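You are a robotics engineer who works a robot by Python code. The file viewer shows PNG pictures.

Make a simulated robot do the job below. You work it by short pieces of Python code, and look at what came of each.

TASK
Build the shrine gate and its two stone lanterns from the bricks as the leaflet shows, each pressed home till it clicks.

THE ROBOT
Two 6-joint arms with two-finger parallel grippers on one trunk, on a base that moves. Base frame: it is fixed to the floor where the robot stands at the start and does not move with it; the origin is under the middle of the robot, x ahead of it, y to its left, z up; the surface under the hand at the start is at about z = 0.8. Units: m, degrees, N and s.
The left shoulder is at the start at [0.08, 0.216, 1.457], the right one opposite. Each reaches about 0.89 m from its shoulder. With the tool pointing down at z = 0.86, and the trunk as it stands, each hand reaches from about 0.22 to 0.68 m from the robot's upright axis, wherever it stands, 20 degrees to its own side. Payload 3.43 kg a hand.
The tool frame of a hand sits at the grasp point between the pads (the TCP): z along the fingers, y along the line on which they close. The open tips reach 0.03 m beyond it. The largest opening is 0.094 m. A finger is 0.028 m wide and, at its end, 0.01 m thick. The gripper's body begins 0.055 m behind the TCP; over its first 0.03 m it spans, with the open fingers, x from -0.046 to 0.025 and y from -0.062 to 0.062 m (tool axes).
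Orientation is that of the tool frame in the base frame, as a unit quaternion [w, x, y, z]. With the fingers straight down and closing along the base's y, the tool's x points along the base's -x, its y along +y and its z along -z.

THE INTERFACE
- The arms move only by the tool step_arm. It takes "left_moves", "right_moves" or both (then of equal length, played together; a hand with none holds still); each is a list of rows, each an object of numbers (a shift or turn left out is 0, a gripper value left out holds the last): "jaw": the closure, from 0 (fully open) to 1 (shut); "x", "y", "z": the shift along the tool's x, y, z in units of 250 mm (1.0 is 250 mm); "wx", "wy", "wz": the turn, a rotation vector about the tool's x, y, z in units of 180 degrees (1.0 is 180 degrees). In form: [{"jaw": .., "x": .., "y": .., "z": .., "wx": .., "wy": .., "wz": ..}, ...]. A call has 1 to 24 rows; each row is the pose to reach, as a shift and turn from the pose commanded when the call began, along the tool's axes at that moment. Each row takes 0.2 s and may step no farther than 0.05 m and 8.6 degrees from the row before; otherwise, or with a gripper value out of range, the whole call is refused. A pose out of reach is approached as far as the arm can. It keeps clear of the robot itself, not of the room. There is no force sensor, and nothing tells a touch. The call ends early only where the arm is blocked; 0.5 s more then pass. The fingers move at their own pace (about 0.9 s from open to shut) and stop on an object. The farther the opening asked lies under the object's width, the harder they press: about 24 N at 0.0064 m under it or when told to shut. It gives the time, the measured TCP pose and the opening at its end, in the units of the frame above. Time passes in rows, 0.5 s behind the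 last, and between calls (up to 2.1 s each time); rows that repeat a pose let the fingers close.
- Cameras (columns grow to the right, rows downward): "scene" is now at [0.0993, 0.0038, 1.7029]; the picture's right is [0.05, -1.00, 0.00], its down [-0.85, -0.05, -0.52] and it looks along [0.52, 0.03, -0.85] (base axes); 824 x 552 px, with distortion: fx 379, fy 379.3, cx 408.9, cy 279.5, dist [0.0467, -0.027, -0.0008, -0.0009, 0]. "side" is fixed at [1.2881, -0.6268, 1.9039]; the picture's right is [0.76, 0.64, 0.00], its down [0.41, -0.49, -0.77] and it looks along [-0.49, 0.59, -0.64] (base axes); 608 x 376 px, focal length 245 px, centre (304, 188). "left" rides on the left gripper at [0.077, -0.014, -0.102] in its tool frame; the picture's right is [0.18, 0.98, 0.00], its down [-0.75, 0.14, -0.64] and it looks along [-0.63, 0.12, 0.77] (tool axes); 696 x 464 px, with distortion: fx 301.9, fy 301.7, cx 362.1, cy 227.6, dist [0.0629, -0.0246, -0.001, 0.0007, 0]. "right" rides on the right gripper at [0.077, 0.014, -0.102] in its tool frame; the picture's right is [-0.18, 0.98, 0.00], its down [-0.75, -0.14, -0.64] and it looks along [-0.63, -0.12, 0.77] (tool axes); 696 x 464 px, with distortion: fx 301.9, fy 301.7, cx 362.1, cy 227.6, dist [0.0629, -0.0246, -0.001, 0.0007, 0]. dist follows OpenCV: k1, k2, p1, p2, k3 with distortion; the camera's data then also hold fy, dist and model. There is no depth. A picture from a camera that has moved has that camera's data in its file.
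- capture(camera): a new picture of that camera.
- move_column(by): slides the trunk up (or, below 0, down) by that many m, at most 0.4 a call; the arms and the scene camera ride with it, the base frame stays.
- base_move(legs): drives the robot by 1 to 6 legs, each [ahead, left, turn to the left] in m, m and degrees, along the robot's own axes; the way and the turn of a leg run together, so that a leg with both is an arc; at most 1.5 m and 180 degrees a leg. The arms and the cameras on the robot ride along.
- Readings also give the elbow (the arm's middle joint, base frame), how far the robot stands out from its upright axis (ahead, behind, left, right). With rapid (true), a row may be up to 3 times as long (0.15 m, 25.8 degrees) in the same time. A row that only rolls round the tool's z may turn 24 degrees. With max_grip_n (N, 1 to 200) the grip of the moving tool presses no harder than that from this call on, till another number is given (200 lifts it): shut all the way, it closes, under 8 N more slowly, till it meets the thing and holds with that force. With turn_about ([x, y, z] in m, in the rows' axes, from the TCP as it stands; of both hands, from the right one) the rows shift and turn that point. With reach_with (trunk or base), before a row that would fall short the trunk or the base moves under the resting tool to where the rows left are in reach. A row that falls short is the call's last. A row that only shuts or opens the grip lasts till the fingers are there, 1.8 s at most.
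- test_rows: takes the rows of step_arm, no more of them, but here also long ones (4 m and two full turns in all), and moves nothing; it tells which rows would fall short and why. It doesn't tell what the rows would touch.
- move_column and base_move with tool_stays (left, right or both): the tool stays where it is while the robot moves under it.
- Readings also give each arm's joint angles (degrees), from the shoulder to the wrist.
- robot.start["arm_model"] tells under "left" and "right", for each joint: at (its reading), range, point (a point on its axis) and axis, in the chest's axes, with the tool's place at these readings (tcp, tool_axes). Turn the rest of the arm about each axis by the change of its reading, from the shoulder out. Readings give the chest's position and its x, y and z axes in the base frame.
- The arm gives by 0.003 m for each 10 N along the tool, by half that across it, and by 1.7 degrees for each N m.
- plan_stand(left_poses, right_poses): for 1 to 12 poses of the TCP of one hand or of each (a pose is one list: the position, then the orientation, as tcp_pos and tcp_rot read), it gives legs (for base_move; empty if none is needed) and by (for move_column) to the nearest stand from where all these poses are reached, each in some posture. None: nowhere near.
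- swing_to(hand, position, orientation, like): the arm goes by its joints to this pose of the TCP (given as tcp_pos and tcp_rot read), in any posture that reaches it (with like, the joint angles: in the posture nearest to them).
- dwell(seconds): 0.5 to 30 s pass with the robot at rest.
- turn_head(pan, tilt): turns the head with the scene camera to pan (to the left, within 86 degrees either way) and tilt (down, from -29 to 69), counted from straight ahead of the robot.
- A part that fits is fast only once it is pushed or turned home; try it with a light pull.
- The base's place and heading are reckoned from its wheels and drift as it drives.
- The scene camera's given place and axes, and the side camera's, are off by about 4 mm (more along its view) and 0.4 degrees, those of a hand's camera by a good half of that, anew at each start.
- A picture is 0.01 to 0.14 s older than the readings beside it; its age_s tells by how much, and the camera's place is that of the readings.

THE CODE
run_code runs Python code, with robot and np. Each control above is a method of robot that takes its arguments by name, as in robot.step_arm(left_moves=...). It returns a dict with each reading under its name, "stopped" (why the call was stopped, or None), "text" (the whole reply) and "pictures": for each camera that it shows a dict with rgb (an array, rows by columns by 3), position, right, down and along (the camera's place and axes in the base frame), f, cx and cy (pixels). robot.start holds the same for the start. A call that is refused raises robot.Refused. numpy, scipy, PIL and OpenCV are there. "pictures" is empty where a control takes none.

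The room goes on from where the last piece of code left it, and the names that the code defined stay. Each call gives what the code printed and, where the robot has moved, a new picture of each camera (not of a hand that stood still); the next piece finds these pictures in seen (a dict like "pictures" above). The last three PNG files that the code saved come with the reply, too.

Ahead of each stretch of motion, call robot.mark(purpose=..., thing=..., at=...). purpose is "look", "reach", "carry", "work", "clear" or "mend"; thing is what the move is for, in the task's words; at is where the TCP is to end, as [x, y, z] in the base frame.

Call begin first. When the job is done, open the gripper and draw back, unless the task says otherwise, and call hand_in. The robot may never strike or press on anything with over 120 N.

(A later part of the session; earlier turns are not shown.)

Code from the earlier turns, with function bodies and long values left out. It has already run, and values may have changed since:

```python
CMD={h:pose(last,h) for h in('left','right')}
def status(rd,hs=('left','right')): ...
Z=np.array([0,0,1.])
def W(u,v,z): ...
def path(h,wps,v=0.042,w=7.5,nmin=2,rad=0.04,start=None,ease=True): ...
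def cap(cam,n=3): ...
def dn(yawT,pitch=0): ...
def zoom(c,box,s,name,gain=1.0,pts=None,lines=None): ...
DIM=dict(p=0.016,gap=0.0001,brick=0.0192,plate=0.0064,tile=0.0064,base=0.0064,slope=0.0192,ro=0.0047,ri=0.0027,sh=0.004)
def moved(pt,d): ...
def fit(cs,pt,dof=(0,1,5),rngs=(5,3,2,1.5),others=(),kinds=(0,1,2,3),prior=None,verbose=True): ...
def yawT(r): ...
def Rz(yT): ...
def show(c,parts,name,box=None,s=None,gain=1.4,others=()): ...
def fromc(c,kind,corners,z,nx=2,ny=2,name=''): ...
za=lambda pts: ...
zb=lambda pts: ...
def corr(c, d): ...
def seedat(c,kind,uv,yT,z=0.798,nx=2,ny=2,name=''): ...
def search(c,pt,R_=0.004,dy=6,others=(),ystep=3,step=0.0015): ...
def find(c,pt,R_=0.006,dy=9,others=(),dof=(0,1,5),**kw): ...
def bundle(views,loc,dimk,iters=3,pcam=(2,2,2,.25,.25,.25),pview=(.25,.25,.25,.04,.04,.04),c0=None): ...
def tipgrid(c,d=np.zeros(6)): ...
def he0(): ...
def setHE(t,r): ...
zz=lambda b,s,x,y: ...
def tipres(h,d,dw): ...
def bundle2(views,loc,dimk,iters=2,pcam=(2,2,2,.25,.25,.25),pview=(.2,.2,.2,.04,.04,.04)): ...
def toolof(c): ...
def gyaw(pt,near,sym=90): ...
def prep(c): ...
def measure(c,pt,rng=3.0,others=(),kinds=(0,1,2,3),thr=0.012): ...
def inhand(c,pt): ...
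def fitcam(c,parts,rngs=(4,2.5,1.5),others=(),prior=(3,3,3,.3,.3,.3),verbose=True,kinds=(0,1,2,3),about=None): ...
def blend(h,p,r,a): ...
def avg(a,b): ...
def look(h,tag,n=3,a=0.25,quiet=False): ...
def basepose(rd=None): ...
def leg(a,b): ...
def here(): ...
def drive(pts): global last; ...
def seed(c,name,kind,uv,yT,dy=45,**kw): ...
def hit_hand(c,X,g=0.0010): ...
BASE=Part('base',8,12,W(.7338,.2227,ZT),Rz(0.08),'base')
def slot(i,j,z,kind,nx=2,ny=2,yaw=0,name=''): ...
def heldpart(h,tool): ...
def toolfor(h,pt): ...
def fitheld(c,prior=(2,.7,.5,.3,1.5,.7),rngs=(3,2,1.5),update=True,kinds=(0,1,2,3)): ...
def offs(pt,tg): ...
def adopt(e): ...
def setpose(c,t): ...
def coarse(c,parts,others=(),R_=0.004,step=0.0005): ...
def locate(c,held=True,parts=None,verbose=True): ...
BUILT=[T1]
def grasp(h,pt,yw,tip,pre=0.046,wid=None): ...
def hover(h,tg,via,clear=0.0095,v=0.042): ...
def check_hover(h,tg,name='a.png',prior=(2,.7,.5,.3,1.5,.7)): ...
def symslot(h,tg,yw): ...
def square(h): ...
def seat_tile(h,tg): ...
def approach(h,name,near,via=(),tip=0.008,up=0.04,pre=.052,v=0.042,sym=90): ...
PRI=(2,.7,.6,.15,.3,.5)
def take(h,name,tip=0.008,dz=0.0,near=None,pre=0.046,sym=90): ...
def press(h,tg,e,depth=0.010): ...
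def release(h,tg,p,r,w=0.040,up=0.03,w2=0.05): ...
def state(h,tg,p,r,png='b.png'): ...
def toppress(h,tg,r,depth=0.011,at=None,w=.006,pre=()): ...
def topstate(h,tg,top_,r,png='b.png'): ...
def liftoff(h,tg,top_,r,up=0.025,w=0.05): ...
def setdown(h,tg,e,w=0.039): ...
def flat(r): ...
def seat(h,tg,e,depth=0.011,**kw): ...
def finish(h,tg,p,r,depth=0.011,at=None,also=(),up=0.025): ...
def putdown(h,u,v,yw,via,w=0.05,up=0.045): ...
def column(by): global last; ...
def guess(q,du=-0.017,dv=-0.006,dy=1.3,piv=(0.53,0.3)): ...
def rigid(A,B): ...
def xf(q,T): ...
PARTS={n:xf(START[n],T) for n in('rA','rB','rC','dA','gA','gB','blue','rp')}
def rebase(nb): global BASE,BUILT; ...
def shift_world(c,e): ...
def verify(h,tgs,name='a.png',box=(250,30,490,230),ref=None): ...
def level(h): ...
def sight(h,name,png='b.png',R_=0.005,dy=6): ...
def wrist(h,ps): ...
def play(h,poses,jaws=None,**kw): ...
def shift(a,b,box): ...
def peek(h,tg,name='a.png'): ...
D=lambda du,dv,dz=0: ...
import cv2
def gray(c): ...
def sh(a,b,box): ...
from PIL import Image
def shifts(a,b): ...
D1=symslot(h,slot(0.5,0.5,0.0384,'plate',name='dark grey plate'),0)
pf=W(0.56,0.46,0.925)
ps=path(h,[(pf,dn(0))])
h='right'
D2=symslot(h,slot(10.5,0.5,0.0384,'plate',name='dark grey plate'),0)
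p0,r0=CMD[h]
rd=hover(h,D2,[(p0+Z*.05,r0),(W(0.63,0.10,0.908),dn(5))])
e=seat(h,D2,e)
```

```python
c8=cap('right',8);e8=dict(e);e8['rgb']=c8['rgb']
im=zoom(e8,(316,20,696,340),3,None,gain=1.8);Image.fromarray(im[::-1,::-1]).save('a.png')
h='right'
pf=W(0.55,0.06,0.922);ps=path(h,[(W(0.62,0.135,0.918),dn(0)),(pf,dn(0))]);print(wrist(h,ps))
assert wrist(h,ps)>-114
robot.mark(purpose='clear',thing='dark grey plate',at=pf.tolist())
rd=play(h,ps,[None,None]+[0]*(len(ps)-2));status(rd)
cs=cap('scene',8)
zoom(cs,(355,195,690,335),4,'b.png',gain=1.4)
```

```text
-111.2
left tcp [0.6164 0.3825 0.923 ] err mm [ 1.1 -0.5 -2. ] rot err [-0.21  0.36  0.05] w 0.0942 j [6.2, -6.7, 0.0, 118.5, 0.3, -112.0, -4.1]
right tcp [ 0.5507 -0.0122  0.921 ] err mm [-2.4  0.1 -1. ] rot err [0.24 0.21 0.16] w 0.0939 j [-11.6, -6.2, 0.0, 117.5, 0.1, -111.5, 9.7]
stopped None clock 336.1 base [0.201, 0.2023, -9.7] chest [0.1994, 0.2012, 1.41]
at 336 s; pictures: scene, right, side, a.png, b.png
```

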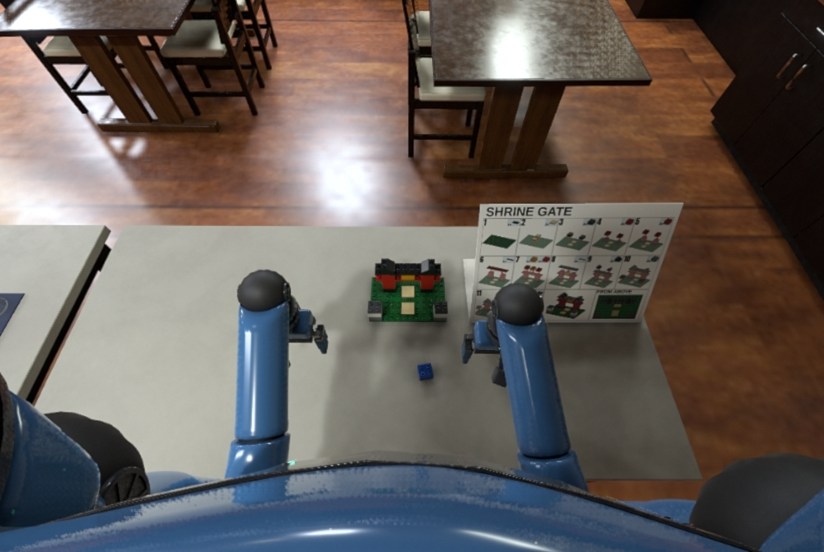

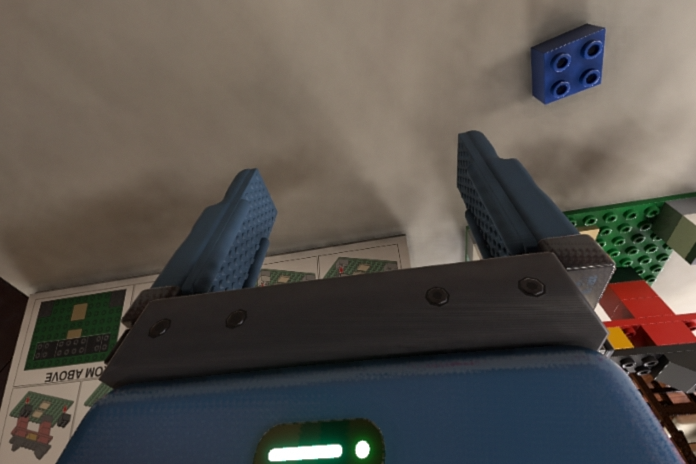

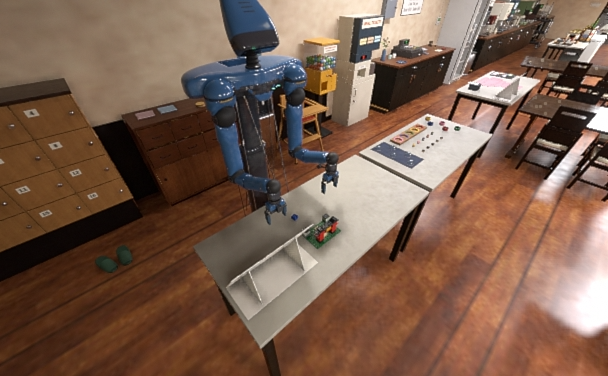

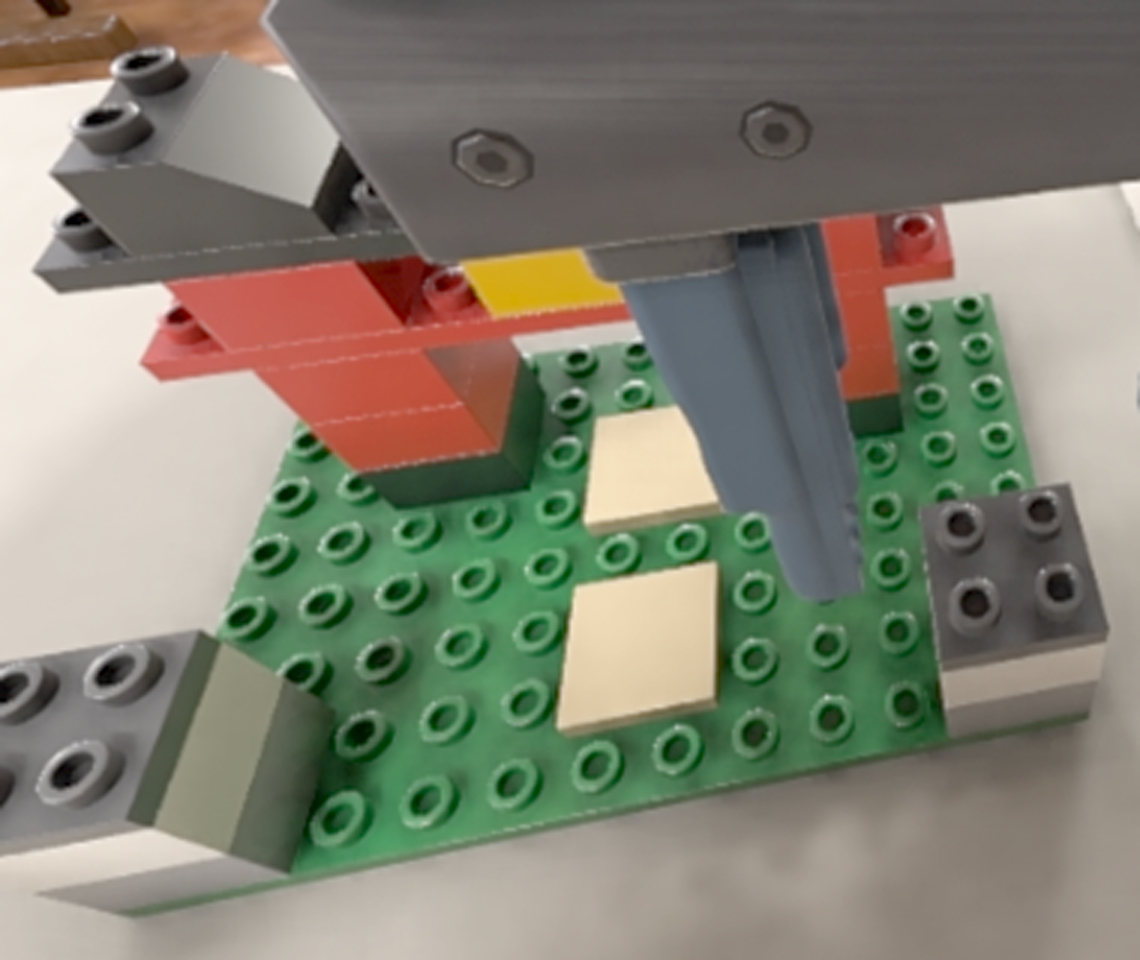

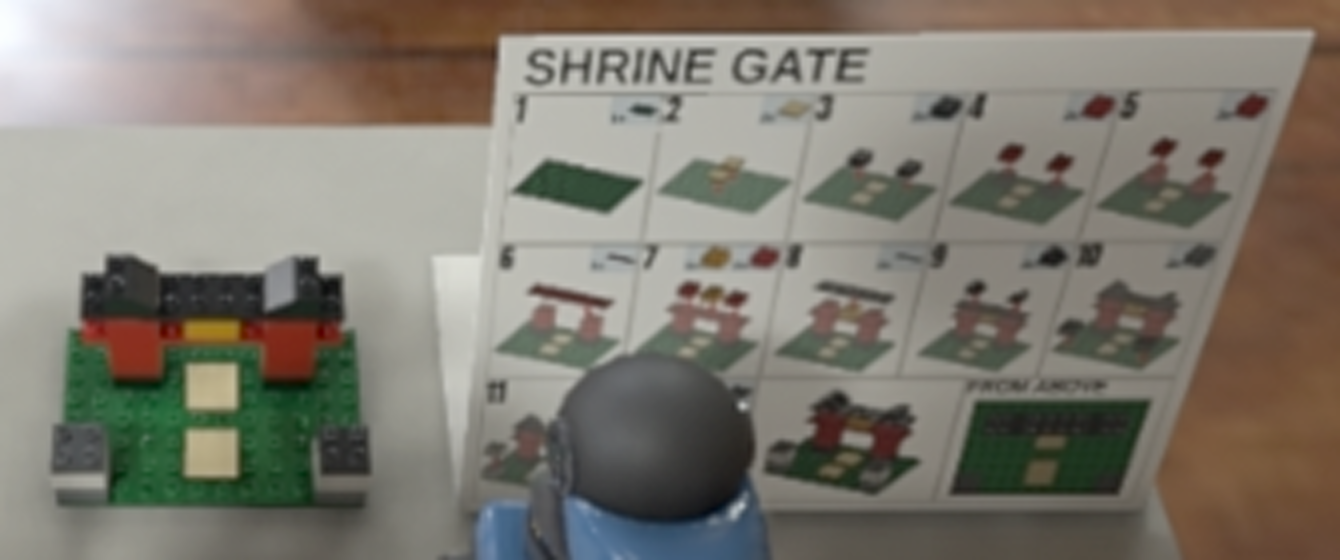

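```python
c8=cap('right',10)
K=np.array([[c8['f'],0,c8['cx']],[0,c8['fy'],c8['cy']],[0,0,1]]);dist=np.array(c8['dist'],float)
src=np.array([[110,361],[24,369],[42,298],[126,289]],np.float32)
un=cv2.undistortPoints(src.reshape(-1,1,2),K,dist).reshape(-1,2)
S=60;dst=np.array([[0,0],[12,0],[12,8],[0,8]],np.float32)*S+S
H=cv2.getPerspectiveTransform(dst,un.astype(np.float32))
gx,gy=np.meshgrid(np.arange(14*S),np.arange(10*S));P_=np.stack([gx,gy,np.ones_like(gx)],-1)@H.T;P_/=P_[...,2:]
uv=cv2.projectPoints(P_.reshape(-1,3).astype(float),np.zeros(3),np.zeros(3),K,dist)[0].reshape(10*S,14*S,2).astype(np.float32)
im=cv2.remap(c8['rgb'],uv[...,0],uv[...,1],cv2.INTER_CUBIC);im=np.clip(255*(im/200.)**0.55,0,255).astype(np.uint8)
for i in range(13):
    for j in range(9): cv2.circle(im,(S+i*S,S+j*S),2,(255,255,0),-1)
Image.fromarray(im).save('a.png')
for q in BUILT:
    l=BASE.rot.inv().apply(q.pos-BASE.pos);print(q.name,q.kind,q.nx,q.ny,'i %.1f j %.1f z %.1f'%(5.5-l[1]/.016,3.5+l[0]/.016,(l[2]-DIM['base'])*1e3))
```

```text
t1 tile 2 2 i 5.5 j 1.5 z -0.0
tan tile tile 2 2 i 5.5 j 4.5 z -0.0
black brick brick 2 2 i 8.5 j 5.5 z -0.0
black brick brick 2 2 i 2.5 j 5.5 z -0.0
red brick brick 2 2 i 8.5 j 5.5 z 19.2
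red brick brick 2 2 i 2.5 j 5.5 z 19.2
red brick brick 2 2 i 8.5 j 5.5 z 38.4
red brick brick 2 2 i 2.5 j 5.5 z 38.4
red beam plate 2 10 i 5.5 j 5.5 z 57.6
red brick brick 2 2 i 8.5 j 5.5 z 64.0
yellow brick brick 2 2 i 5.5 j 5.5 z 64.0
red brick brick 2 2 i 2.5 j 5.5 z 64.0
black beam plate 2 10 i 5.5 j 5.5 z 83.2
black slope slope 2 2 i 8.5 j 5.5 z 89.6
black slope slope 2 2 i 2.5 j 5.5 z 89.6
grey brick brick 2 2 i 0.5 j 0.5 z -0.0
grey brick brick 2 2 i 10.5 j 0.5 z -0.0
white brick brick 2 2 i 10.5 j 0.5 z 19.2
white brick brick 2 2 i 0.5 j 0.5 z 19.2
dark grey plate plate 2 2 i 0.5 j 0.5 z 38.4
dark grey plate plate 2 2 i 10.5 j 0.5 z 38.4
at 336 s; pictures: a.png
```

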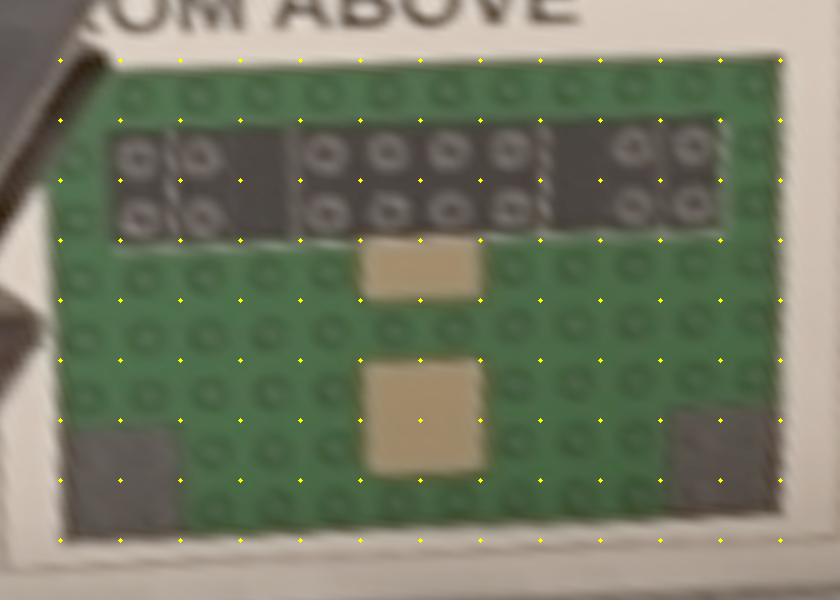

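Request:
hand_in()

```text
Handed in.
```

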